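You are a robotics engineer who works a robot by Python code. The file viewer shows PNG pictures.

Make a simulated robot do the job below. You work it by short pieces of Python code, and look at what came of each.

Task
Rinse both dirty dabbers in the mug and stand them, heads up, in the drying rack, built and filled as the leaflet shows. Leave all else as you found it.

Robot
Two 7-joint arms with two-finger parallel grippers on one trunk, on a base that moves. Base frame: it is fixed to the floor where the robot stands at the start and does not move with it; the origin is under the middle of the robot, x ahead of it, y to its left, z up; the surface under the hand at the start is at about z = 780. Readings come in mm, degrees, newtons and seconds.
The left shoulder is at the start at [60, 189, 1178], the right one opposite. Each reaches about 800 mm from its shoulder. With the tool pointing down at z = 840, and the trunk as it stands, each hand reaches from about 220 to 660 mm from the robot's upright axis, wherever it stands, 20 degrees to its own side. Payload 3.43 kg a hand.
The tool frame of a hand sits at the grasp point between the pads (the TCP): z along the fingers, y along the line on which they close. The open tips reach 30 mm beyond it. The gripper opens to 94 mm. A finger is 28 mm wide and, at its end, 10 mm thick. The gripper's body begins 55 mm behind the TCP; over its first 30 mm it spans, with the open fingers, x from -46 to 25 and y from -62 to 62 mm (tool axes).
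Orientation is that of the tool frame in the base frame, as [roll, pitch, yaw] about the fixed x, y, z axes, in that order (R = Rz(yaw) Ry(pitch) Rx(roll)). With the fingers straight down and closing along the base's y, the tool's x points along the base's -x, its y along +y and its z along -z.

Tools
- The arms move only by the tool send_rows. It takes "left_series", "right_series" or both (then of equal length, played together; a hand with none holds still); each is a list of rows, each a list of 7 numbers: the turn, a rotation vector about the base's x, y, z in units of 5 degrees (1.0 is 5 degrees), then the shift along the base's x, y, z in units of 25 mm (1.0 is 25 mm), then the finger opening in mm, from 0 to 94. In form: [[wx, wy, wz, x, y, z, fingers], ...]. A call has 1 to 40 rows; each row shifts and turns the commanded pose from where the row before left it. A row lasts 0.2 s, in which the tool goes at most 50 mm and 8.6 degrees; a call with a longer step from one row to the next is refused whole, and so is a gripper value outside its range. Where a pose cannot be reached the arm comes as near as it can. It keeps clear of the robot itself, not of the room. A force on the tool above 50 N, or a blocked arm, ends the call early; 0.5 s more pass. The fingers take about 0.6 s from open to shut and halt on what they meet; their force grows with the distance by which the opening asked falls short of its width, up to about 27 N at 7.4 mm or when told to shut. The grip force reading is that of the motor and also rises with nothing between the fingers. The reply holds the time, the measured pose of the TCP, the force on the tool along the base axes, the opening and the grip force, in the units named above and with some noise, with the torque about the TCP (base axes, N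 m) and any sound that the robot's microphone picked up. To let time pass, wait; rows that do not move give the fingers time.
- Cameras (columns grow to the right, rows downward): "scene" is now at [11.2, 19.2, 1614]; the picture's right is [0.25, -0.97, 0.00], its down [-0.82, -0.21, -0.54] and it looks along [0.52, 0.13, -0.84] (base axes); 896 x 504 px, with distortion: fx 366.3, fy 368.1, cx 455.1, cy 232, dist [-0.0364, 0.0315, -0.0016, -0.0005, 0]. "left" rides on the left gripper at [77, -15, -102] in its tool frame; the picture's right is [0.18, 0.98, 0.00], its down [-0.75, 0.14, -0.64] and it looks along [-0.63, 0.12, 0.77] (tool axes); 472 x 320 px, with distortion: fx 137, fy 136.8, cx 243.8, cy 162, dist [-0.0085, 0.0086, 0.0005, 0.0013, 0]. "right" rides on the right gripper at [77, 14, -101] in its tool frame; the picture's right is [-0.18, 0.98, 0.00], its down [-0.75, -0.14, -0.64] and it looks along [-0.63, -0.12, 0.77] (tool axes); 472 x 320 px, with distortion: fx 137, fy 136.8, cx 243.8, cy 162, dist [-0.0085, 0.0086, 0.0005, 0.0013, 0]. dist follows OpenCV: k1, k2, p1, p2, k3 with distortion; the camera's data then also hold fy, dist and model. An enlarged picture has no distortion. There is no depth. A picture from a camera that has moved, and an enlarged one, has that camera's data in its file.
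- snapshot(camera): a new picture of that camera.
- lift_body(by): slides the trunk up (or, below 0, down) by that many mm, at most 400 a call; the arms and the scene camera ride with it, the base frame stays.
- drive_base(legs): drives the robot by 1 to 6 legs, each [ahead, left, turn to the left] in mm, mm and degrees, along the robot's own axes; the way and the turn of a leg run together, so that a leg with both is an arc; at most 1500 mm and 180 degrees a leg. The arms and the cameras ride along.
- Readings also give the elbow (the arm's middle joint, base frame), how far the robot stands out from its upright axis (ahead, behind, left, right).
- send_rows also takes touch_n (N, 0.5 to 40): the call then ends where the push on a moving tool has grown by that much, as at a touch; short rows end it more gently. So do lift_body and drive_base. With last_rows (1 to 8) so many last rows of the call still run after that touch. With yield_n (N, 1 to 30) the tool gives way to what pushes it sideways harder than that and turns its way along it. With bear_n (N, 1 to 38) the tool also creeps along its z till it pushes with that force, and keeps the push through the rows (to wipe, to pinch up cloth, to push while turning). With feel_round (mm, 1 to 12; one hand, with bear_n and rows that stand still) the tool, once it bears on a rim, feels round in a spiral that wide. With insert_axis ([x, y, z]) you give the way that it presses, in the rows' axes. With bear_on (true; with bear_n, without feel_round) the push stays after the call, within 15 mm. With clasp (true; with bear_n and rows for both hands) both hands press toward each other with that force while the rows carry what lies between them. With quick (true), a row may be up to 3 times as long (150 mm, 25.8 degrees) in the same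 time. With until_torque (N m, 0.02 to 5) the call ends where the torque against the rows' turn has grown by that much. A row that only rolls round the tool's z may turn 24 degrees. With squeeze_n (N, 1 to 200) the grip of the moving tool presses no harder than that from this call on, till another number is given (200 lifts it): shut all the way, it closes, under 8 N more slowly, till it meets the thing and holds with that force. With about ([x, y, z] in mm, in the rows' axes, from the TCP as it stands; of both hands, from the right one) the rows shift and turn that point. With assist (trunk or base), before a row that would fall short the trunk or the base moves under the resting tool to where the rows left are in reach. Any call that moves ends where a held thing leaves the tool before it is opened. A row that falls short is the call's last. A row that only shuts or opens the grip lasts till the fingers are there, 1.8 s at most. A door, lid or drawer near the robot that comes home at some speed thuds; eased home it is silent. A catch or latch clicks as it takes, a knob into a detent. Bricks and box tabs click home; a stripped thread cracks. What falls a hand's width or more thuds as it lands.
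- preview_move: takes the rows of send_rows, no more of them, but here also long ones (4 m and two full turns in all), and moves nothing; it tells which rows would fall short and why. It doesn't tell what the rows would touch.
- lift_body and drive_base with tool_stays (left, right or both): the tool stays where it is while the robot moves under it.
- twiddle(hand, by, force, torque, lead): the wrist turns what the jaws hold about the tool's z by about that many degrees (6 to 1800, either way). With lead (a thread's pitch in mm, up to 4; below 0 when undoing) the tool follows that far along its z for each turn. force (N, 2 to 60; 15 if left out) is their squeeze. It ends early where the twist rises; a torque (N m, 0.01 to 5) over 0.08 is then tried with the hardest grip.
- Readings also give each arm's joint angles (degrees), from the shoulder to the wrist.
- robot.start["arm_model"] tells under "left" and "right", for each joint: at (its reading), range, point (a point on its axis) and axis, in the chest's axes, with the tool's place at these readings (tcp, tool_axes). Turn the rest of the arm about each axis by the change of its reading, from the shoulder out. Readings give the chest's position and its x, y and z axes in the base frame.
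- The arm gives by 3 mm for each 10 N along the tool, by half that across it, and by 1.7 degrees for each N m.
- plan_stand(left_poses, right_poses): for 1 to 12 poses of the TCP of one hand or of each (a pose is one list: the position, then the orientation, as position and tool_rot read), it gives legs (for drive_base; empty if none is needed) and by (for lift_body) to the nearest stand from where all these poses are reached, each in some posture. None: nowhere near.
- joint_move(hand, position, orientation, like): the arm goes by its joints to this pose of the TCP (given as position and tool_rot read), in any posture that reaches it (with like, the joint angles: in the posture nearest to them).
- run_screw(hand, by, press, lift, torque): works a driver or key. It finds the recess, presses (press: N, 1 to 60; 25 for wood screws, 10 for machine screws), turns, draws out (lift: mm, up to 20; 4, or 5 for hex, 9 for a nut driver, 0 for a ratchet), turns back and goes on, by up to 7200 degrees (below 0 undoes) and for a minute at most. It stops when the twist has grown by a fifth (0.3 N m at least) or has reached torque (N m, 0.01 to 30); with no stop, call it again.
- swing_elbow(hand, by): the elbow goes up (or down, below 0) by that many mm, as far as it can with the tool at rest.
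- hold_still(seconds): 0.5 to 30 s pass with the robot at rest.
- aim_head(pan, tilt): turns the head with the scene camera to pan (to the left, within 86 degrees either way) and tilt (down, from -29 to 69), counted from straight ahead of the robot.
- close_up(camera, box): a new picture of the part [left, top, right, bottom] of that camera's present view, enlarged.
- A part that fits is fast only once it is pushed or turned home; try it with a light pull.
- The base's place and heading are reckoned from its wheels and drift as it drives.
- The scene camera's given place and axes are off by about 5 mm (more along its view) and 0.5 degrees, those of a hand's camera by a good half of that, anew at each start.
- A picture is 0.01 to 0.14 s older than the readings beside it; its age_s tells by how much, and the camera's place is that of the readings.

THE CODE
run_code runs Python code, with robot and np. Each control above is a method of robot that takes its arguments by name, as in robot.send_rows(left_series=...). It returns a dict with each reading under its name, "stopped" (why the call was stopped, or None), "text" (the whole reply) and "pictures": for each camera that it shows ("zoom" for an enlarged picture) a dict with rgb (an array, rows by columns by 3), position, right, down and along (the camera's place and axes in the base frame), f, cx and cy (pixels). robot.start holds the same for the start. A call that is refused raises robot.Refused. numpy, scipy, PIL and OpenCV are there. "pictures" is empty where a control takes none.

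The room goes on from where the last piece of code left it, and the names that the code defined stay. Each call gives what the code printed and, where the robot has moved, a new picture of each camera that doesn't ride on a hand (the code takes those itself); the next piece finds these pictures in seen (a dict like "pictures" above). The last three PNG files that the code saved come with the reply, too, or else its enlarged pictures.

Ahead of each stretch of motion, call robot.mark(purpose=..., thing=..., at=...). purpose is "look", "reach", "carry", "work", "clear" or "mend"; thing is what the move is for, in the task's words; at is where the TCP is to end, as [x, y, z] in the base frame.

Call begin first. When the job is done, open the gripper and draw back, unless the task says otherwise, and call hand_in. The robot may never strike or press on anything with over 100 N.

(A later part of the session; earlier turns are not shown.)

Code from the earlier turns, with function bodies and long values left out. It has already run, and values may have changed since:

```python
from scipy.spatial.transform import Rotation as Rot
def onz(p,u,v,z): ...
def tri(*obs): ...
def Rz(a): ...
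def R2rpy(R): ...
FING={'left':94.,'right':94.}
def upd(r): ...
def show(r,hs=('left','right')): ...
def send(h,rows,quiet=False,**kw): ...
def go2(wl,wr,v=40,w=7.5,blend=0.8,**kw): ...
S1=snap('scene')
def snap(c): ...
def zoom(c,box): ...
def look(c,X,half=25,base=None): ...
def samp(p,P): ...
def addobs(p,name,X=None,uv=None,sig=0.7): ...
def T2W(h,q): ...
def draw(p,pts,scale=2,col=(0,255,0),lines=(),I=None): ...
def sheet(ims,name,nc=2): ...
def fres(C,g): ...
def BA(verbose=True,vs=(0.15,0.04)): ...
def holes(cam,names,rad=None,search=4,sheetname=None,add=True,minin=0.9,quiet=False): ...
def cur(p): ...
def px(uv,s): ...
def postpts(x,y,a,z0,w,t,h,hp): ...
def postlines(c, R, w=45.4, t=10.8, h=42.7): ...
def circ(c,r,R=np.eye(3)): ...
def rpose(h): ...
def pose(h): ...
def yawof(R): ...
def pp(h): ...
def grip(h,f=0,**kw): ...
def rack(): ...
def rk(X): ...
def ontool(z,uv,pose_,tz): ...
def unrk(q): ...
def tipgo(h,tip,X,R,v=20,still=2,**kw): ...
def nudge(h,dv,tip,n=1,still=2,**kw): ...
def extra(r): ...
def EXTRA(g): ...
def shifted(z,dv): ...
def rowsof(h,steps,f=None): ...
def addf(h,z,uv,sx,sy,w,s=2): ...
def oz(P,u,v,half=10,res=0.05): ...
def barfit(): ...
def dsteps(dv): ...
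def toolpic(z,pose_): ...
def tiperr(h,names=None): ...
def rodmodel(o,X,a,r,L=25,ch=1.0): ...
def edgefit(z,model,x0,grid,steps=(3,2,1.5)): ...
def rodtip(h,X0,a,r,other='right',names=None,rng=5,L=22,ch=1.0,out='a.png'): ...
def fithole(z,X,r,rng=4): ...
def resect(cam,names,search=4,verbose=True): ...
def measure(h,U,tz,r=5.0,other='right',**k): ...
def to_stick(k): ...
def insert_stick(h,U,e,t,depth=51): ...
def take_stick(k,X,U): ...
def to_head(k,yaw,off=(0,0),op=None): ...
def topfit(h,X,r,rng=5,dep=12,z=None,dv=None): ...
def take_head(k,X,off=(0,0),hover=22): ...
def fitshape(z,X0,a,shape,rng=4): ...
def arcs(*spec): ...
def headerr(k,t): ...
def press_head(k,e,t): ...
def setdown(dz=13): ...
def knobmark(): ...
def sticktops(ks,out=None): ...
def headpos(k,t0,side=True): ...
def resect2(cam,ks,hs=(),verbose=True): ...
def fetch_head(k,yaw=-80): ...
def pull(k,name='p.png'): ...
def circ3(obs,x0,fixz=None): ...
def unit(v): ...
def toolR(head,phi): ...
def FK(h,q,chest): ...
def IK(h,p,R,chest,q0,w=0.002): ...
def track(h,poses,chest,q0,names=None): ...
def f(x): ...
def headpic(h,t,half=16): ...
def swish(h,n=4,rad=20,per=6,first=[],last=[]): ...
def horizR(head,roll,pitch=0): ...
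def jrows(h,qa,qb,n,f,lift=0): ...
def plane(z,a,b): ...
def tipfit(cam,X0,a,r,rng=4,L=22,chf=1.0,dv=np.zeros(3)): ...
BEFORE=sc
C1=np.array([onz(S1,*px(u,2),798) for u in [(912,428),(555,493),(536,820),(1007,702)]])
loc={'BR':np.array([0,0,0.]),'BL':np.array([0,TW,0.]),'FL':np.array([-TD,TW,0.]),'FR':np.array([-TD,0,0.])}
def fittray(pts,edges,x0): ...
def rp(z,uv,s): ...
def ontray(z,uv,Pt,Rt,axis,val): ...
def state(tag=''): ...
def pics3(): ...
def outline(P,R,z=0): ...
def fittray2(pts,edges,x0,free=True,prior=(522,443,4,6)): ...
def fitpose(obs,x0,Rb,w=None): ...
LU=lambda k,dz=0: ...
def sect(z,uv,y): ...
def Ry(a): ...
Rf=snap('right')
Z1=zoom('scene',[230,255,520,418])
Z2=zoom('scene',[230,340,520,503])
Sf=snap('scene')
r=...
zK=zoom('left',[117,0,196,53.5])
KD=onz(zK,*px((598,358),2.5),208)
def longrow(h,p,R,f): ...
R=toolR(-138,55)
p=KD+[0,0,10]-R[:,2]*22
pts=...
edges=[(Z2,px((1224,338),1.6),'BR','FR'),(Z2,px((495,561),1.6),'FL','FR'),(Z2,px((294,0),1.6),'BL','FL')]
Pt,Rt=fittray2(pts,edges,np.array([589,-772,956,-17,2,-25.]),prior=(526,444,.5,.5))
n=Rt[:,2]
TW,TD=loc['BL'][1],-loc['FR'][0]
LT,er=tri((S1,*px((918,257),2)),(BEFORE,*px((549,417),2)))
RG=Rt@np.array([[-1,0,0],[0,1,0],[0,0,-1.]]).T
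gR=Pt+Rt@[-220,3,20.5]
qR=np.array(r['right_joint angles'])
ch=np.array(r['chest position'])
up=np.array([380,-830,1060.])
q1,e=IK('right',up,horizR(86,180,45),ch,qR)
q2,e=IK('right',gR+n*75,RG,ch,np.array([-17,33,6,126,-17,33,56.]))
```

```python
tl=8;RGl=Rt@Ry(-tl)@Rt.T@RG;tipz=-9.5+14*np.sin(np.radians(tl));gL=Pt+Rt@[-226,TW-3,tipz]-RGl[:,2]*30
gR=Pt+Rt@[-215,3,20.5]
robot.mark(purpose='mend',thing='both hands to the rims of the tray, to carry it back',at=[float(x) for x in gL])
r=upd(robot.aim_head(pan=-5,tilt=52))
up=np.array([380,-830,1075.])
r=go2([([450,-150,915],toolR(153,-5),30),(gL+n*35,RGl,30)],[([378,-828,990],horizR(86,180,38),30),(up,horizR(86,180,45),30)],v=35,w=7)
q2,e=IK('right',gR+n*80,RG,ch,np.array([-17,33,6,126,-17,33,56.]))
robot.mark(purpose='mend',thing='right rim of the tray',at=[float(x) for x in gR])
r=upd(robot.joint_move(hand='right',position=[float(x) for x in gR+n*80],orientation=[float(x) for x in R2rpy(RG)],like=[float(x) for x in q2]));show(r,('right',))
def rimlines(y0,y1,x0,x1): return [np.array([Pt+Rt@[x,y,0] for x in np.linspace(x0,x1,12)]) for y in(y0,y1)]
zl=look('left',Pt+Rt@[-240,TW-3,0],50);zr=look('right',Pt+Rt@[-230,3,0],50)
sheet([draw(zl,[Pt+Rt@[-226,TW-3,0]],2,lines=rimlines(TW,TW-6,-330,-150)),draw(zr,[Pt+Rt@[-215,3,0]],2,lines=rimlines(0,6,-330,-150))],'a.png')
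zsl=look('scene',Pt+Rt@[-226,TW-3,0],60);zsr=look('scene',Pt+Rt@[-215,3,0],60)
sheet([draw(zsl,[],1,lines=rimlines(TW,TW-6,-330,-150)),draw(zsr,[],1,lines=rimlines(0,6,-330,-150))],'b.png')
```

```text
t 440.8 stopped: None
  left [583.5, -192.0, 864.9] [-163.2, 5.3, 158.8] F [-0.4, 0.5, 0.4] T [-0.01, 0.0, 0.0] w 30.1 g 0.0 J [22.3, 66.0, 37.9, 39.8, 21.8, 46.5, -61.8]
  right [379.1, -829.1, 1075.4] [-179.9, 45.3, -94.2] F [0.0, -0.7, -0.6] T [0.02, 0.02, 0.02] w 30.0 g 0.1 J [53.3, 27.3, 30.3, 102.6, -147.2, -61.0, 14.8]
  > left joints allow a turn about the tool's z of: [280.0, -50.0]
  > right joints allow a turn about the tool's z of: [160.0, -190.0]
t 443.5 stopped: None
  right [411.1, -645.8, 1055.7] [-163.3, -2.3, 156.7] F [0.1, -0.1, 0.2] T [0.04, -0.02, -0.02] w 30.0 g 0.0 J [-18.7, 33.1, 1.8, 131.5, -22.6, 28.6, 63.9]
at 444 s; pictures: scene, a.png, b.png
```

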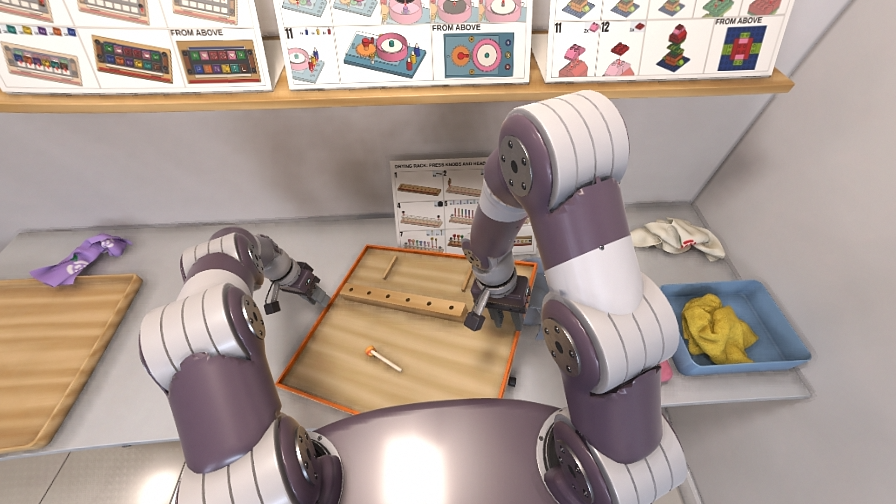

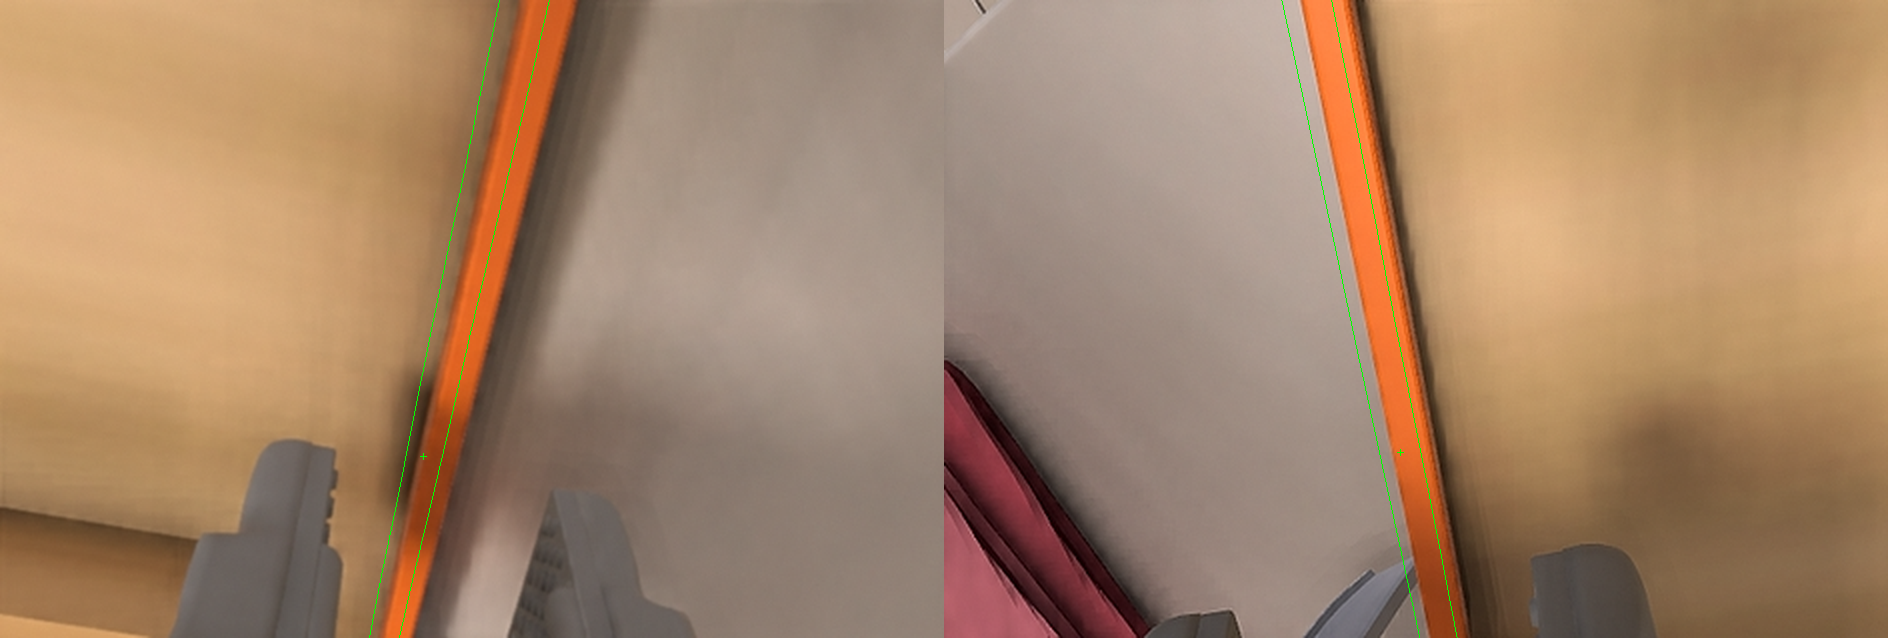

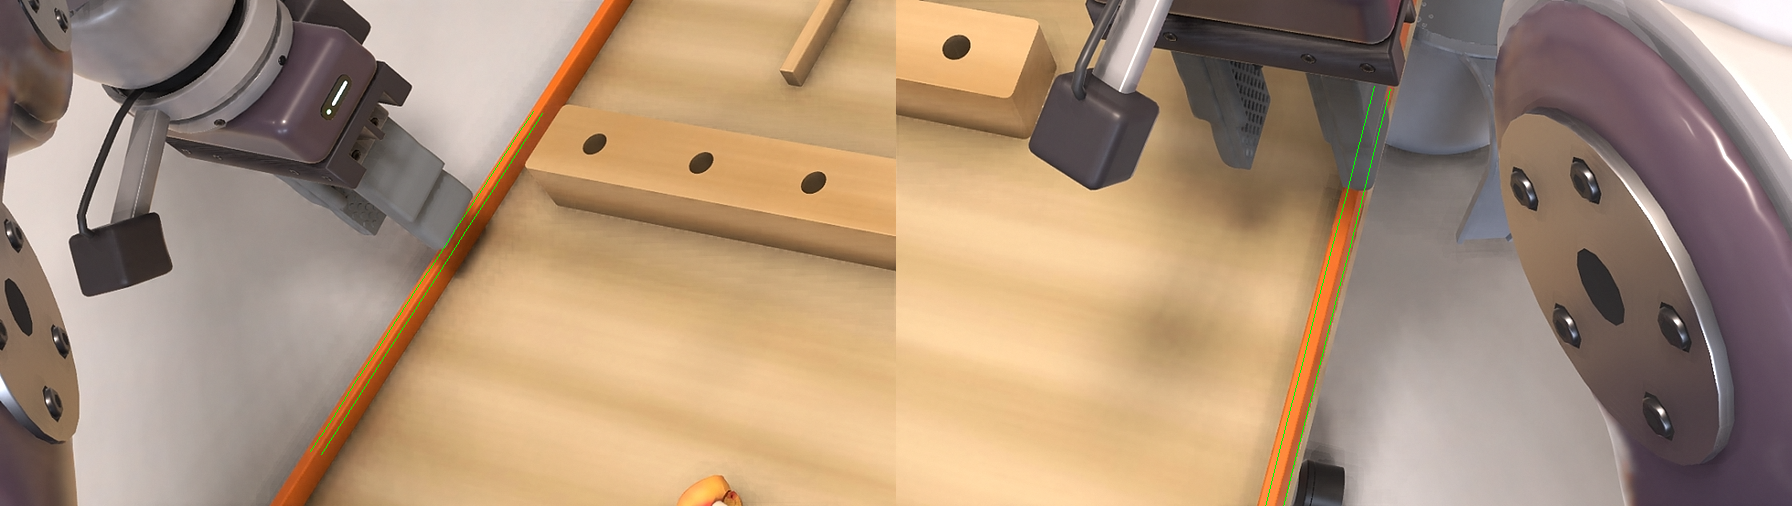

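```python
Pt=Pt+Rt[:,1]*2.7
gL=Pt+Rt@[-226,TW-3,tipz]-RGl[:,2]*30;gR=Pt+Rt@[-215,3,20.5]
r=go2([(gL+n*7,RGl,22)],[(gR+n*25,RG,24),(gR+n*7,RG,22)],v=20,w=5)
r=send('left',rowsof('left',[(-n*11,5)]),touch_n=1.5)
pr,Rr=pose('right');d=Rt.T@(gR-pr);print(d)
r=send('right',rowsof('right',[(gR-pr,4)]),touch_n=1.2)
pl,Rl=pose('left');pr,Rr=pose('right');print(Rt.T@(pl+Rl[:,2]*30-Pt),Rt.T@(pr+Rr[:,2]*30-Pt))
sheet([draw(look('left',pl+Rl@[0,0,25],30),[pl+Rl@[14,0,21]],2),draw(look('right',pr+Rr@[0,0,25],30),[pr+Rr@[14,0,21]],2)],'a.png')
sheet([draw(look('scene',pl+Rl@[0,0,25],50),[],1),draw(look('scene',pr+Rr@[0,0,25],50),[],1)],'b.png')
```

```text
t 446.9 stopped: None
  left [580.9, -198.4, 836.1] [-163.0, 5.6, 158.8] F [0.2, 0.9, -0.2] T [-0.02, 0.0, 0.03] w 22.1 g 0.0 J [22.0, 70.4, 37.3, 37.7, 22.9, 45.1, -62.7]
  right [401.1, -668.1, 982.9] [-163.3, -2.3, 156.1] F [0.1, -0.3, 0.8] T [-0.01, -0.03, -0.02] w 22.3 g 0.0 J [-15.2, 41.1, 12.6, 126.3, -42.8, 16.6, 82.5]
  > left joints allow a turn about the tool's z of: [110.0, -230.0]
  > right joints allow a turn about the tool's z of: [100.0, -260.0]
t 448.6 stopped: stopped in row 5 (left hand): the force on the tool changed by as much as was asked; the commanded pose now lies on the row's line, as far along as the tool got
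  left [579.5, -201.5, 828.1] [-163.0, 5.6, 158.8] F [-0.2, 0.9, -0.1] T [-0.04, 0.04, 0.01] w 21.7 g 0.0 J [21.6, 71.9, 37.1, 37.0, 23.2, 44.5, -62.8]
  > left joints allow a turn about the tool's z of: [110.0, -240.0]
  > stopped in row 5 (left hand): the force on the tool changed by as much as was asked; the commanded pose now lies on the row's line, as far along as the tool got
[-0.7  1.9 -5.6]
t 450.1 stopped: stopped in row 4 (right hand): the force on the tool changed by as much as was asked; the commanded pose now lies on the row's line, as far along as the tool got
  right [399.3, -668.3, 978.7] [-163.3, -2.2, 156.1] F [-0.8, 0.4, 1.2] T [0.0, 0.0, 0.0] w 22.2 g 0.0 J [-15.3, 41.3, 13.7, 125.7, -44.3, 16.2, 84.1]
  > right joints allow a turn about the tool's z of: [100.0, -260.0]
  > stopped in row 4 (right hand): the force on the tool changed by as much as was asked; the commanded pose now lies on the row's line, as far along as the tool got
[-225.8  522.3  -11.3] [-215.2    1.9   -8.9]
at 450 s; pictures: scene, a.png, b.png
```

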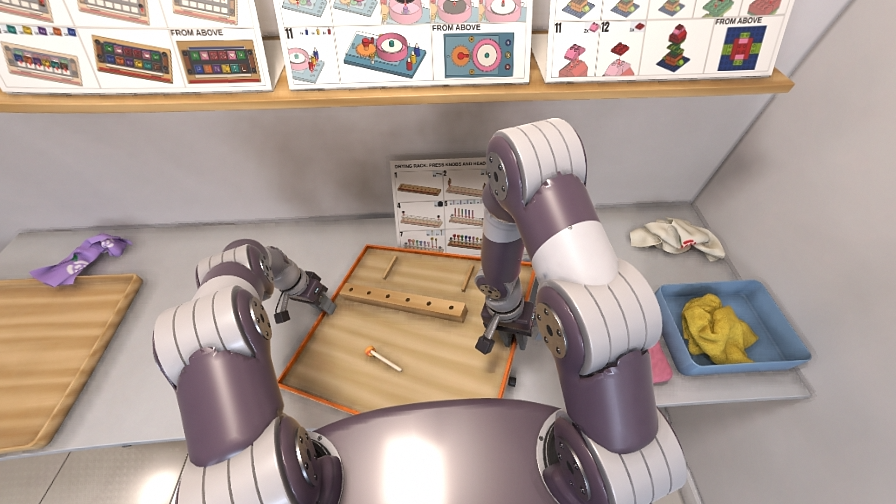

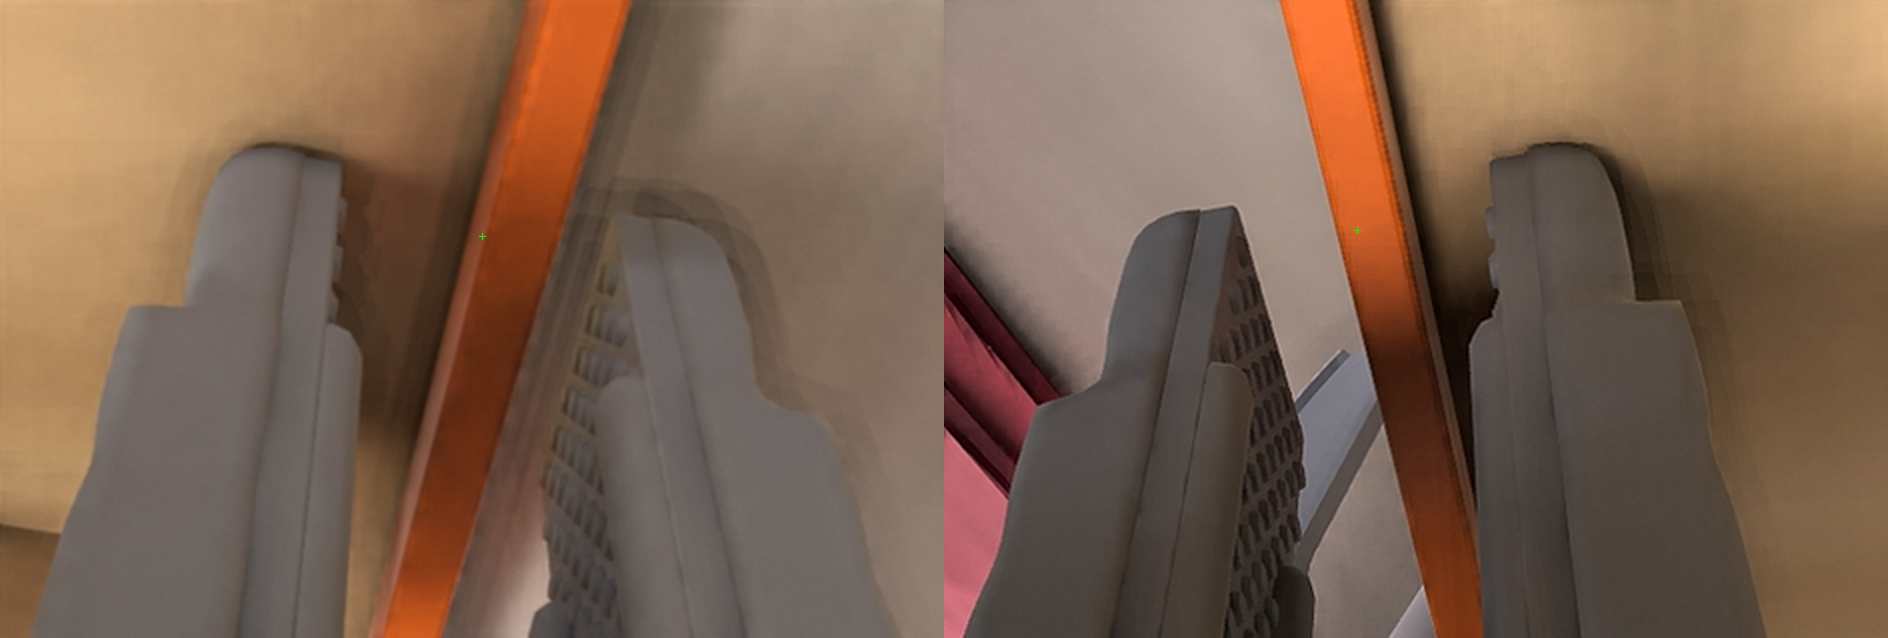

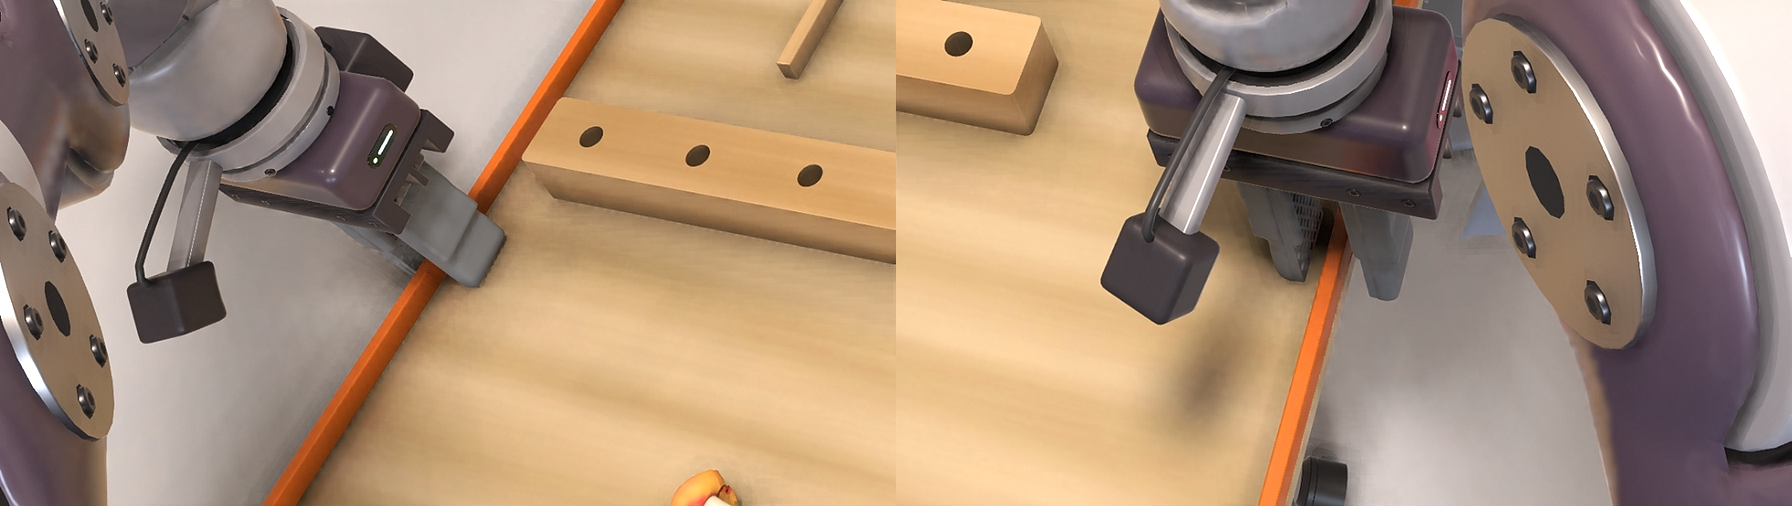

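```python
ey=Rt[:,1]
def both(a,b,**kw):
    r=upd(robot.send_rows(left_series=a,right_series=b,**kw));FING['left']=a[-1][6];FING['right']=b[-1][6];show(r);return r
robot.mark(purpose='mend',thing='grip the tray and lift it off the rack',at=[float(x) for x in pl+[0,0,25]])
r=both(rowsof('left',[(ey*2+n*.4,1)],14)+[[0]*6+[0.]],rowsof('right',[(ey*1+n*.4,1)],14)+[[0]*6+[0.]],squeeze_n=200)
if 3<r['left_width']<8 and 3<r['right_width']<8:
    r=both(rowsof('left',[([0,0,25],7),([0,0,0],3)]),rowsof('right',[([0,0,25],7),([0,0,0],3)]))
    print(r['left_mean force'],r['right_mean force'])
pl,Rl=pose('left');pr,Rr=pose('right')
sheet([draw(look('left',pl+Rl@[0,0,25],30),[pl+Rl@[14,0,21]],2),draw(look('right',pr+Rr@[0,0,25],30),[pr+Rr@[14,0,21]],2)],'a.png')
draw(snap('scene'),[],2,lines=[outline(Pt+[0,0,25],Rt)]).save('b.png')
```

```text
t 451.1 stopped: None
  left [580.4, -199.9, 828.0] [-162.7, 5.6, 158.6] F [-1.2, -1.1, 0.3] T [0.02, 0.01, -0.14] w 5.5 g 26.6 J [21.9, 72.4, 36.5, 36.6, 23.0, 45.1, -63.0]
  right [400.4, -666.6, 978.0] [-163.2, -2.2, 156.1] F [0.3, 1.8, 0.6] T [-0.15, -0.15, 0.04] w 6.0 g 26.8 J [-15.4, 41.5, 13.3, 125.7, -43.6, 16.5, 83.7]
  > left joints allow a turn about the tool's z of: [110.0, -240.0]
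  > right joints allow a turn about the tool's z of: [100.0, -260.0]
t 453.4 stopped: None
  left [580.3, -200.7, 850.2] [-162.7, 5.6, 158.6] F [-0.5, 1.0, -8.0] T [0.06, -0.1, -0.17] w 6.1 g 26.5 J [21.8, 66.6, 38.8, 40.2, 23.1, 44.9, -63.0]
  right [401.5, -667.0, 1001.8] [-163.1, -2.5, 156.0] F [-0.3, -1.1, -7.3] T [-0.03, 0.13, -0.02] w 6.1 g 26.5 J [-15.4, 38.5, 10.0, 129.0, -37.0, 18.9, 76.8]
  > left joints allow a turn about the tool's z of: [110.0, -240.0]
  > right joints allow a turn about the tool's z of: [100.0, -250.0]
[0.15, 1.08, -7.05] [-0.21, -1.3, -6.85]
at 453 s; pictures: scene, a.png, b.png
```

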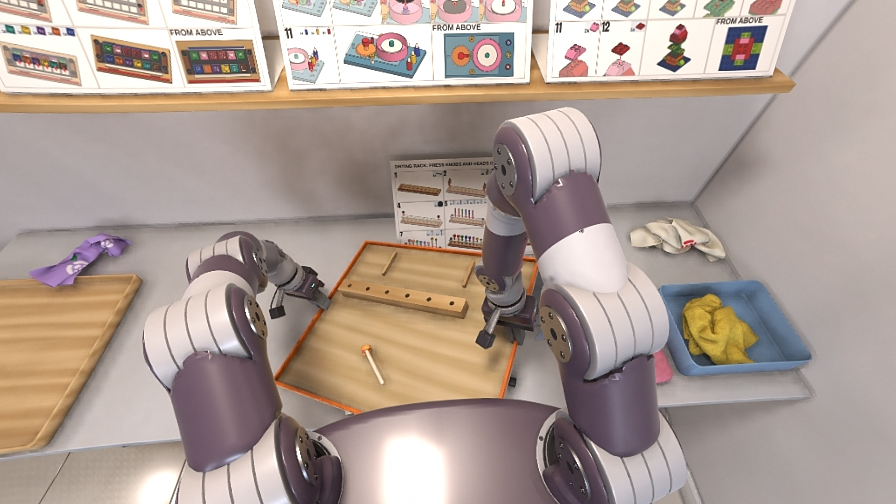

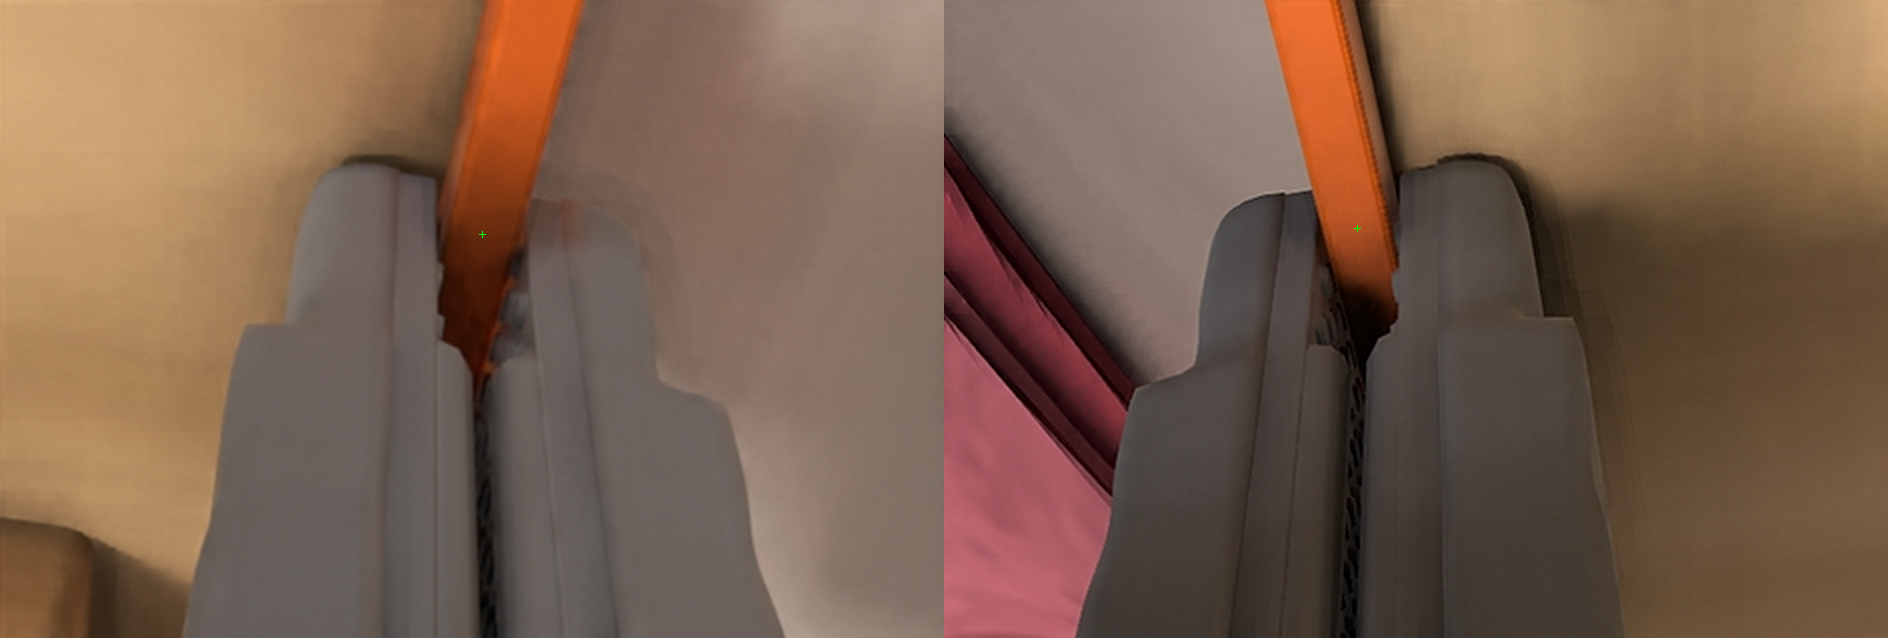

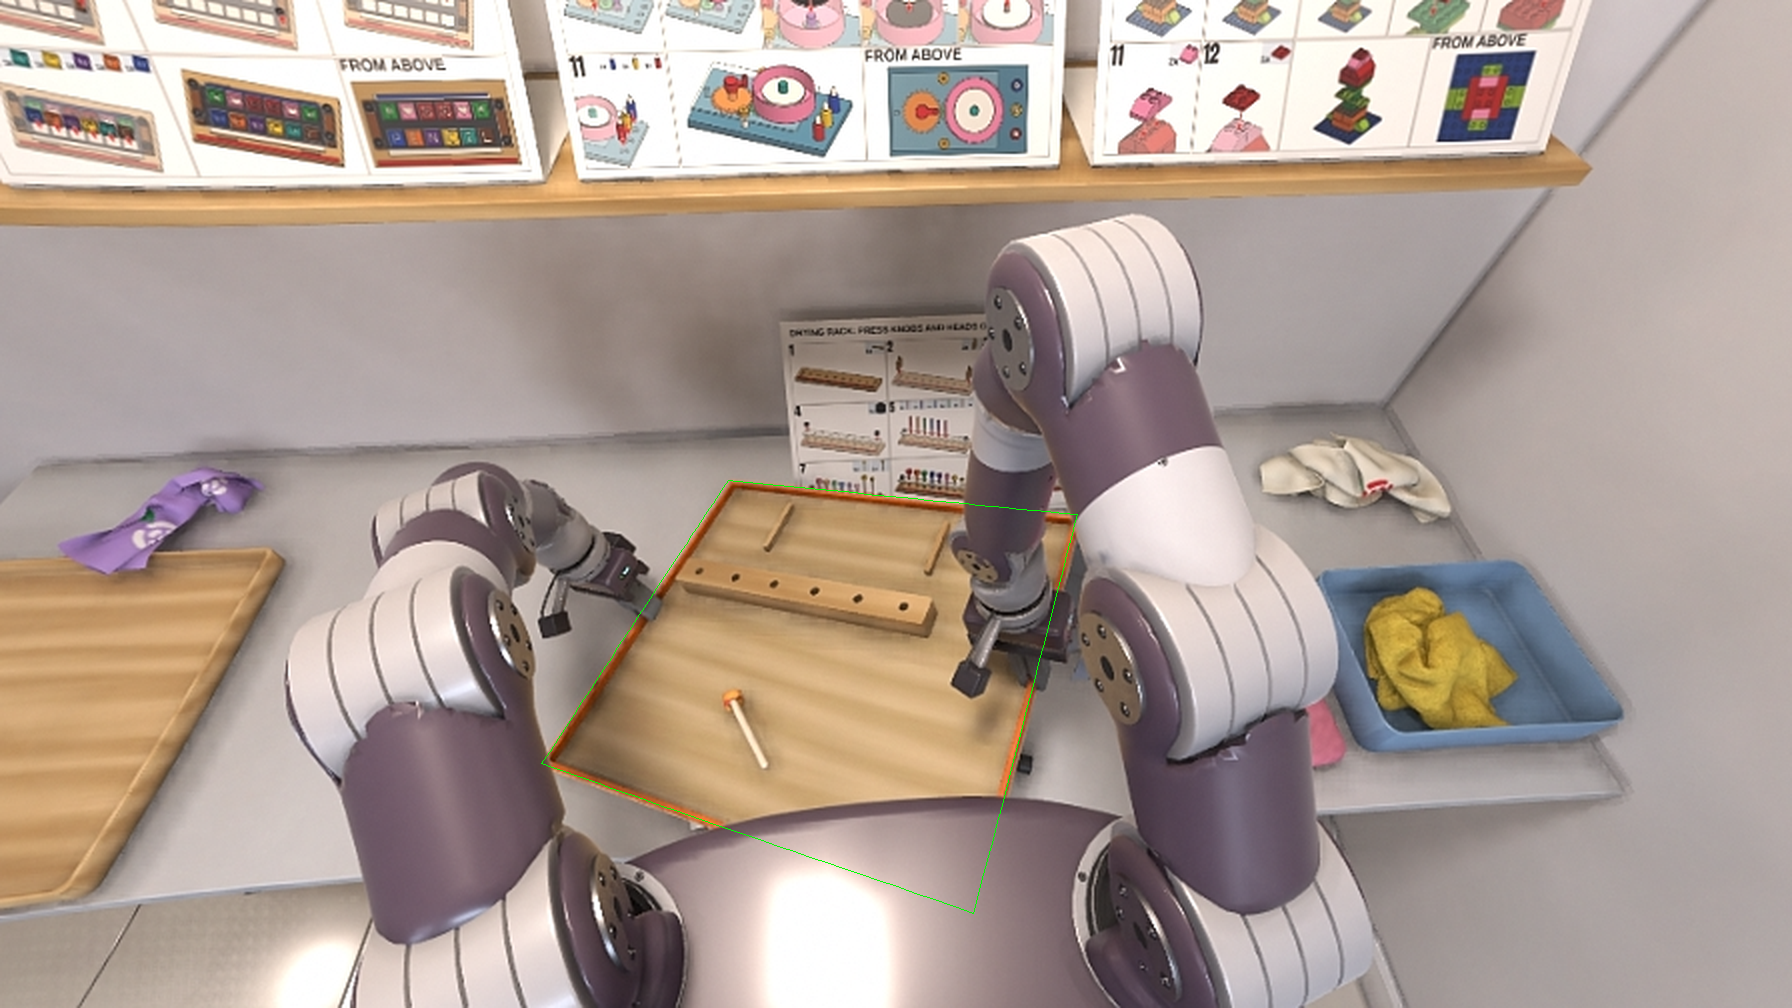

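```python
Pt=Pt+[0,0,23];Cl=np.array([-222,TW/2,0]);Cn=Pt+Rt@Cl
LH={h:(Rt.T@(pose(h)[0]-Cn),Rt.T@pose(h)[1]) for h in('left','right')}
def trayrows(poses):
    out={}
    for h in LH:
        rows=[];p,R=poses[0][0]+poses[0][1]@LH[h][0],poses[0][1]@LH[h][1]
        for C,Q in poses[1:]:
            q,S=C+Q@LH[h][0],Q@LH[h][1];rows.append([float(x) for x in np.r_[np.degrees(Rot.from_matrix(S@R.T).as_rotvec())/5,(q-p)/25,0]]);p,R=q,S
        out[h]=rows
    return out['left'],out['right']
e0=Rot.from_matrix(Rt).as_euler('xyz',degrees=True);C1_=np.array([515,-445,982.]);N=20;ps=[]
sm=lambda a:(lambda b:b*b*(3-2*b))(np.clip(a,0,1))
for k in range(N+1):
    a=sm(k/N/0.75);b=sm((k/N-.2)/.8)
    ps.append((np.r_[Cn[:2]+(C1_[:2]-Cn[:2])*b,Cn[2]+(C1_[2]-Cn[2])*a],Rot.from_euler('xyz',[e0[0]*(1-a),e0[1]*(1-a),e0[2]*(1-b)],degrees=True).as_matrix()))
a,b=trayrows(ps);t=robot.preview_move(left_series=a,right_series=b)['text'];print(t)
if 'every row' in t:
    robot.mark(purpose='mend',thing='carry the tray back to its place',at=[540.,305.,819.])
    r=both(a+[[0]*7]*2,b+[[0]*7]*2);print(r['left_mean force'],r['right_mean force'])
    Cn,Rt=ps[-1];Pt=Cn-Rt@Cl
    draw(snap('scene'),[],2,lines=[outline(Pt,Rt)]).save('b.png')
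```

```text
every row is in reach
t 458.5 stopped: None
  left [507.8, -185.5, 1002.8] [-179.7, 8.0, 179.4] F [-1.9, 1.6, -6.4] T [-0.06, -0.16, -0.29] w 6.1 g 26.6 J [21.6, 15.5, 56.4, 81.2, 10.5, 19.8, -32.8]
  right [522.7, -706.4, 1006.0] [179.9, -0.5, 179.4] F [0.4, -2.1, -7.8] T [-0.25, 0.26, -0.31] w 6.1 g 27.2 J [2.5, 51.5, -10.7, 122.1, 0.1, 17.5, -1.0]
  > left joints allow a turn about the tool's z of: [140.0, -210.0]
  > right joints allow a turn about the tool's z of: [170.0, -170.0]
[-0.78, 0.39, -6.88] [1.17, -0.31, -7.01]
at 459 s; pictures: scene, b.png
```

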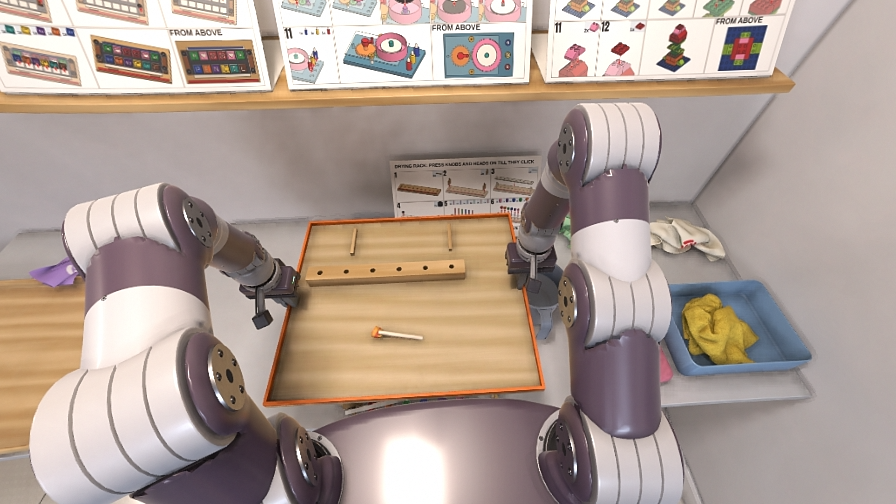

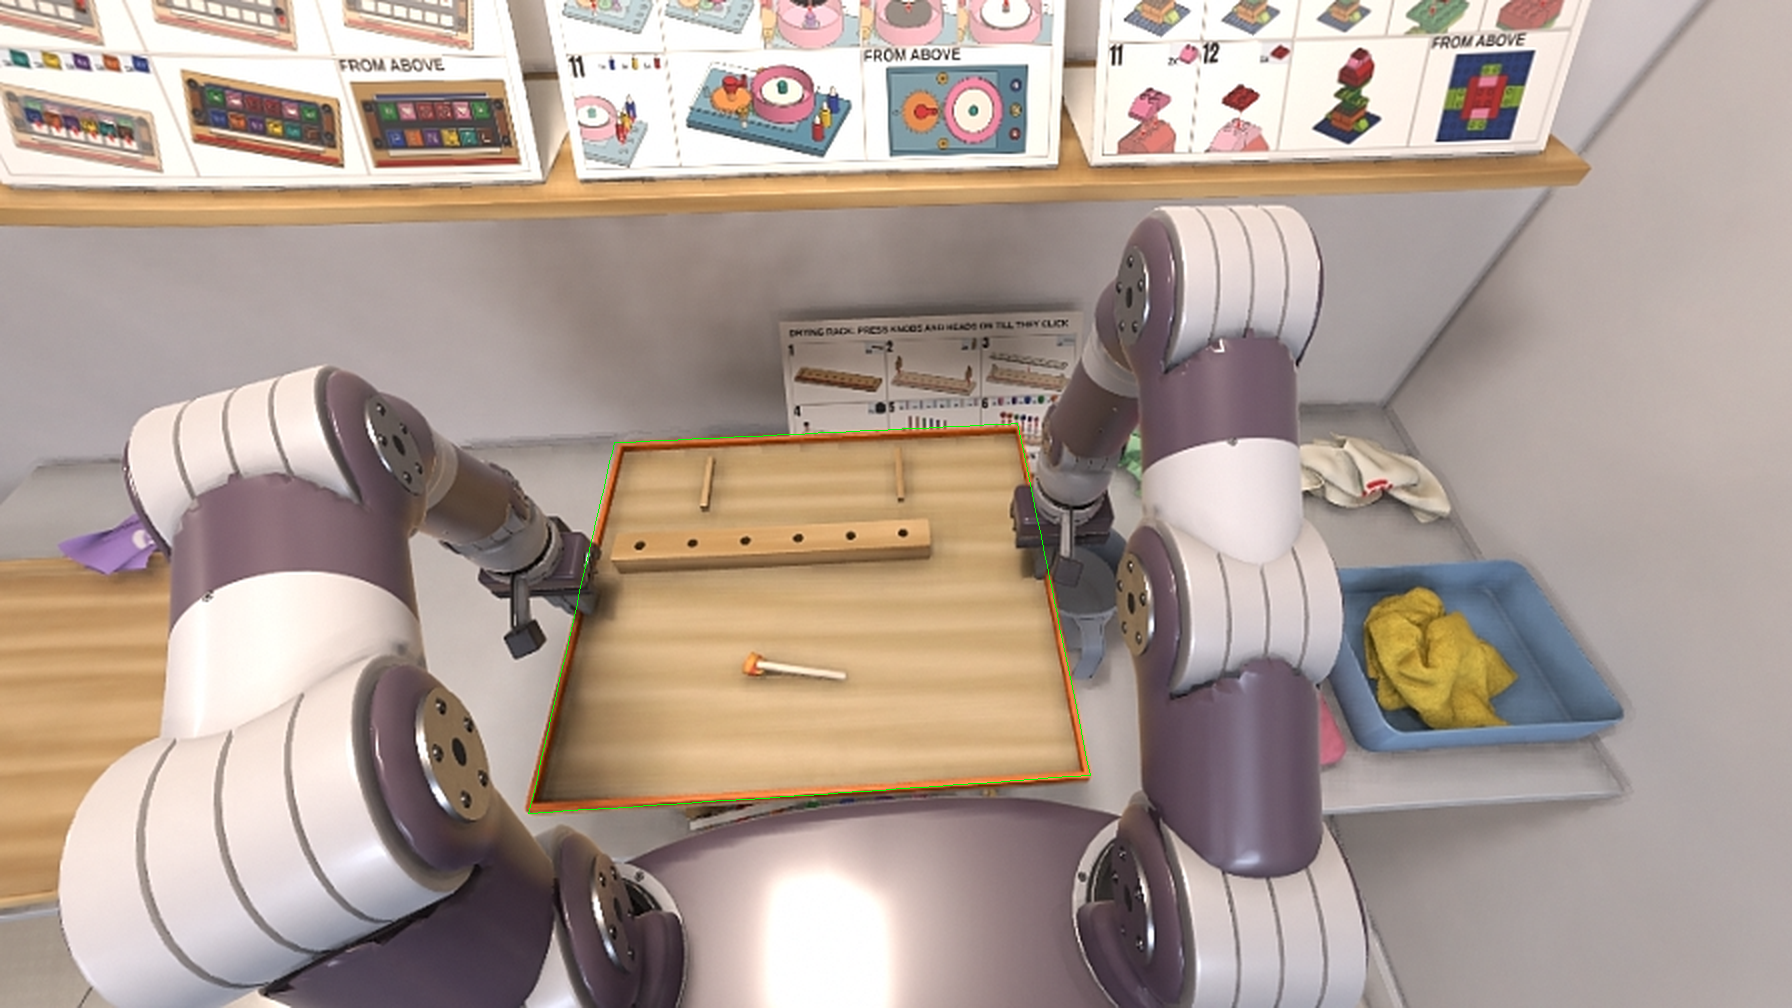

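```python
p0={h:pose(h)[0] for h in LH}
r=upd(robot.drive_base(legs=[[0,320,0]],touch_n=10));show(r);print(r['robot x, y, heading'])
dC=np.mean([pose(h)[0]-p0[h] for h in LH],0);print(dC)
Cn=Cn+dC;Pt=Cn-Rt@Cl
Sf=snap('scene');draw(Sf,[],2,lines=[outline(Pt,Rt),np.r_[C1,C1[:1]]]).save('b.png')
draw(snap('right'),[],2.5).save('a.png')
```

```text
t 465.5 stopped: None
  left [502.7, 135.5, 1002.3] [-179.7, 7.9, 179.7] F [-0.7, 2.9, -7.7] T [-0.02, -0.08, -0.33] w 6.1 g 27.2 J [21.5, 15.6, 56.3, 81.2, 10.1, 19.8, -32.4]
  right [517.2, -388.3, 1006.0] [-180.0, -0.4, 179.6] F [1.4, -2.6, -7.6] T [-0.25, 0.26, -0.28] w 6.1 g 27.4 J [2.5, 51.4, -10.7, 122.2, 0.2, 17.3, -1.0]
[82.9, -191.3, 1.2]
[ -7.4 318.2   0.8]
at 466 s; pictures: scene, b.png, a.png
```

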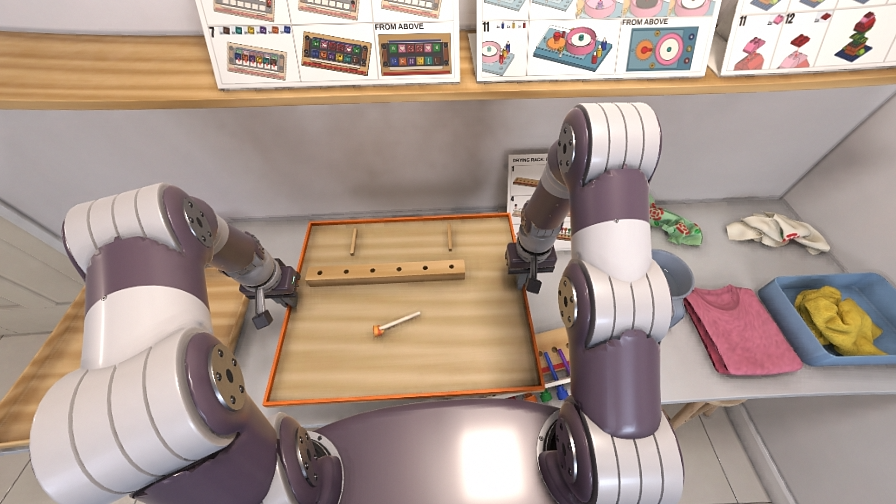

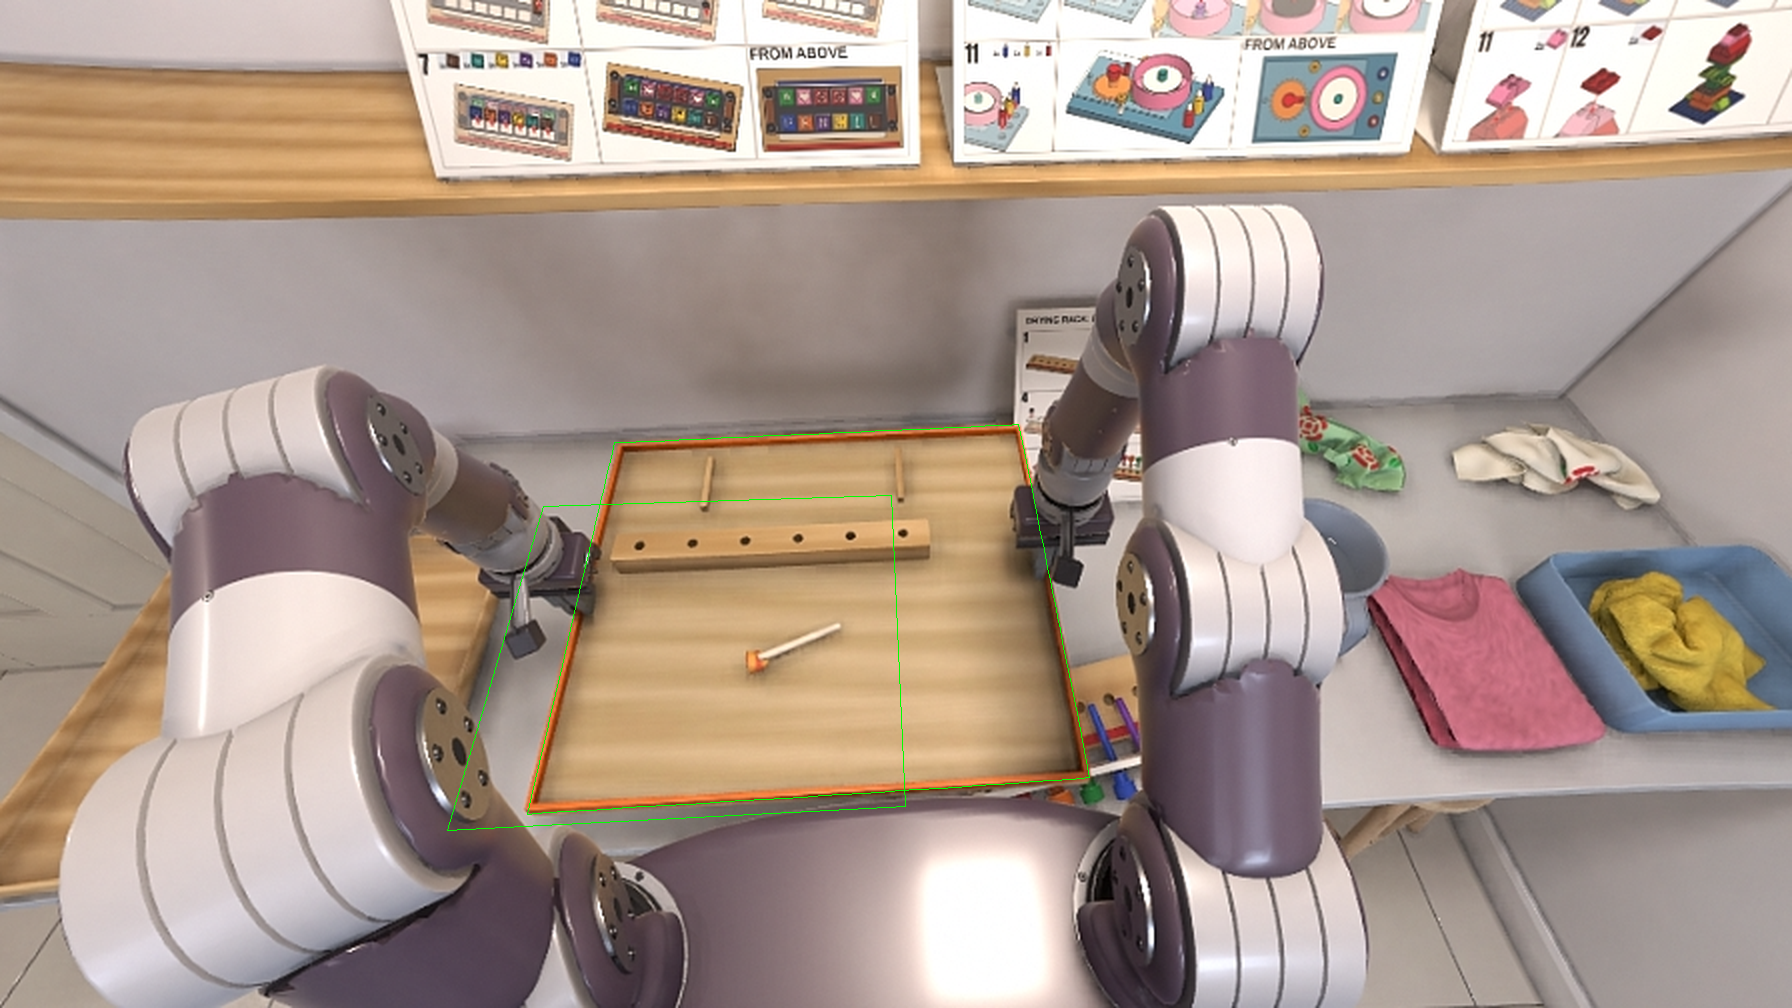

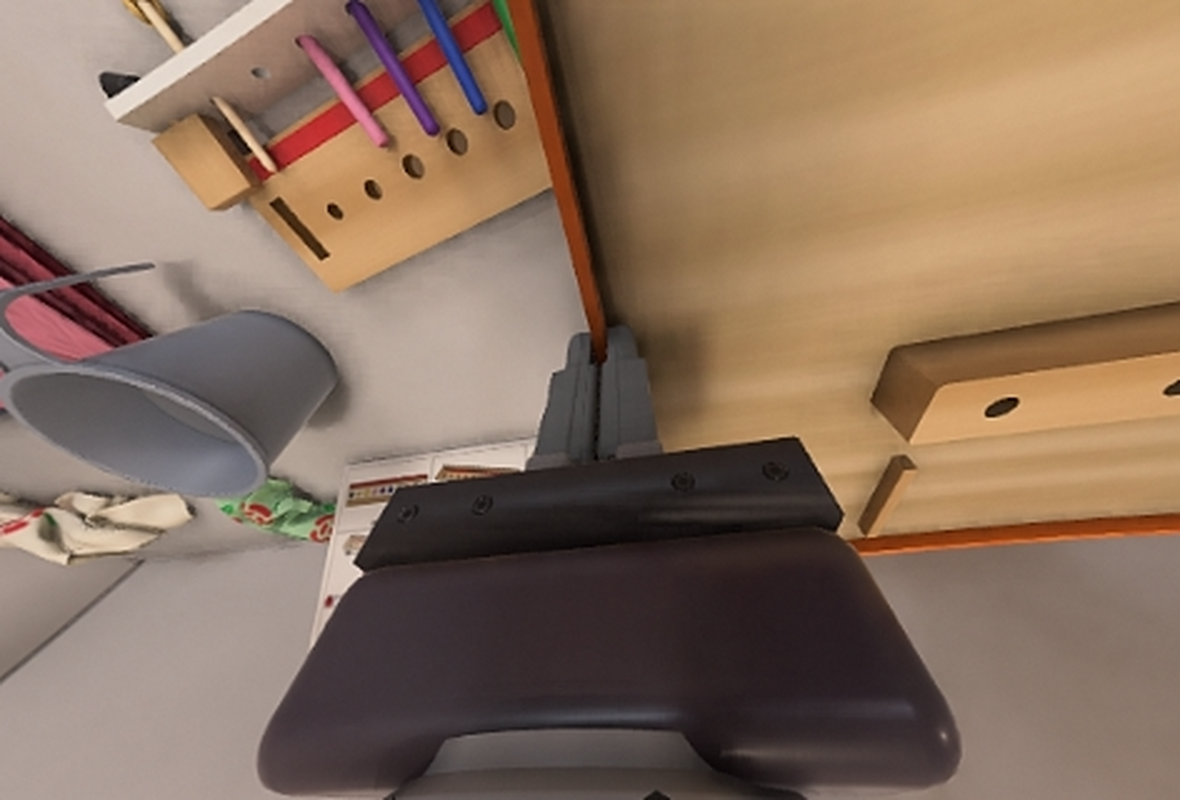

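```python
Rt=Rz(0.3);LH={h:(Rt.T@(pose(h)[0]-Cn),Rt.T@pose(h)[1]) for h in('left','right')}
C2=np.array([541,44,888.]);N=12;ps=[]
for k in range(N+1):
    a=sm(k/N/.8);b=sm((k/N-.35)/.65);ps.append((np.r_[Cn[:2]+(C2[:2]-Cn[:2])*a,Cn[2]+(C2[2]-Cn[2])*b],Rz(0.3-0.7*a)))
a,b=trayrows(ps);dn=rowsof('left',[([0,0,-92],5)]);t=robot.preview_move(left_series=a+dn,right_series=b+dn)['text'];print(t)
if 'every row' in t:
    r=both(a,b);Cn,Rt=ps[-1];Pt=Cn-Rt@Cl
    Sf=snap('scene');draw(Sf,[],2,lines=[outline(Pt,Rt),outline(Pt-[0,0,108],Rt)]).save('b.png')
    sheet([draw(snap(h),[],2,lines=[outline(Pt-[0,0,108],Rt)[i:i+30] for i in(0,30,60,90)]) for h in('left','right')],'a.png')
```

```text
every row is in reach
t 468.5 stopped: None
  left [538.8, 306.5, 906.5] [-179.6, 7.7, 179.0] F [-1.4, -0.1, -6.4] T [-0.05, 0.09, -0.27] w 6.1 g 27.0 J [39.0, 55.7, 39.5, 46.9, 10.1, 32.5, -49.5]
  right [546.4, -215.8, 910.3] [-180.0, -0.1, 178.9] F [1.1, -0.2, -6.9] T [-0.29, 0.0, -0.23] w 6.1 g 26.4 J [-21.2, 70.4, -8.4, 99.0, 0.3, 19.0, 23.2]
  > left joints allow a turn about the tool's z of: [120.0, -220.0]
  > right joints allow a turn about the tool's z of: [150.0, -190.0]
at 468 s; pictures: scene, b.png, a.png
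```

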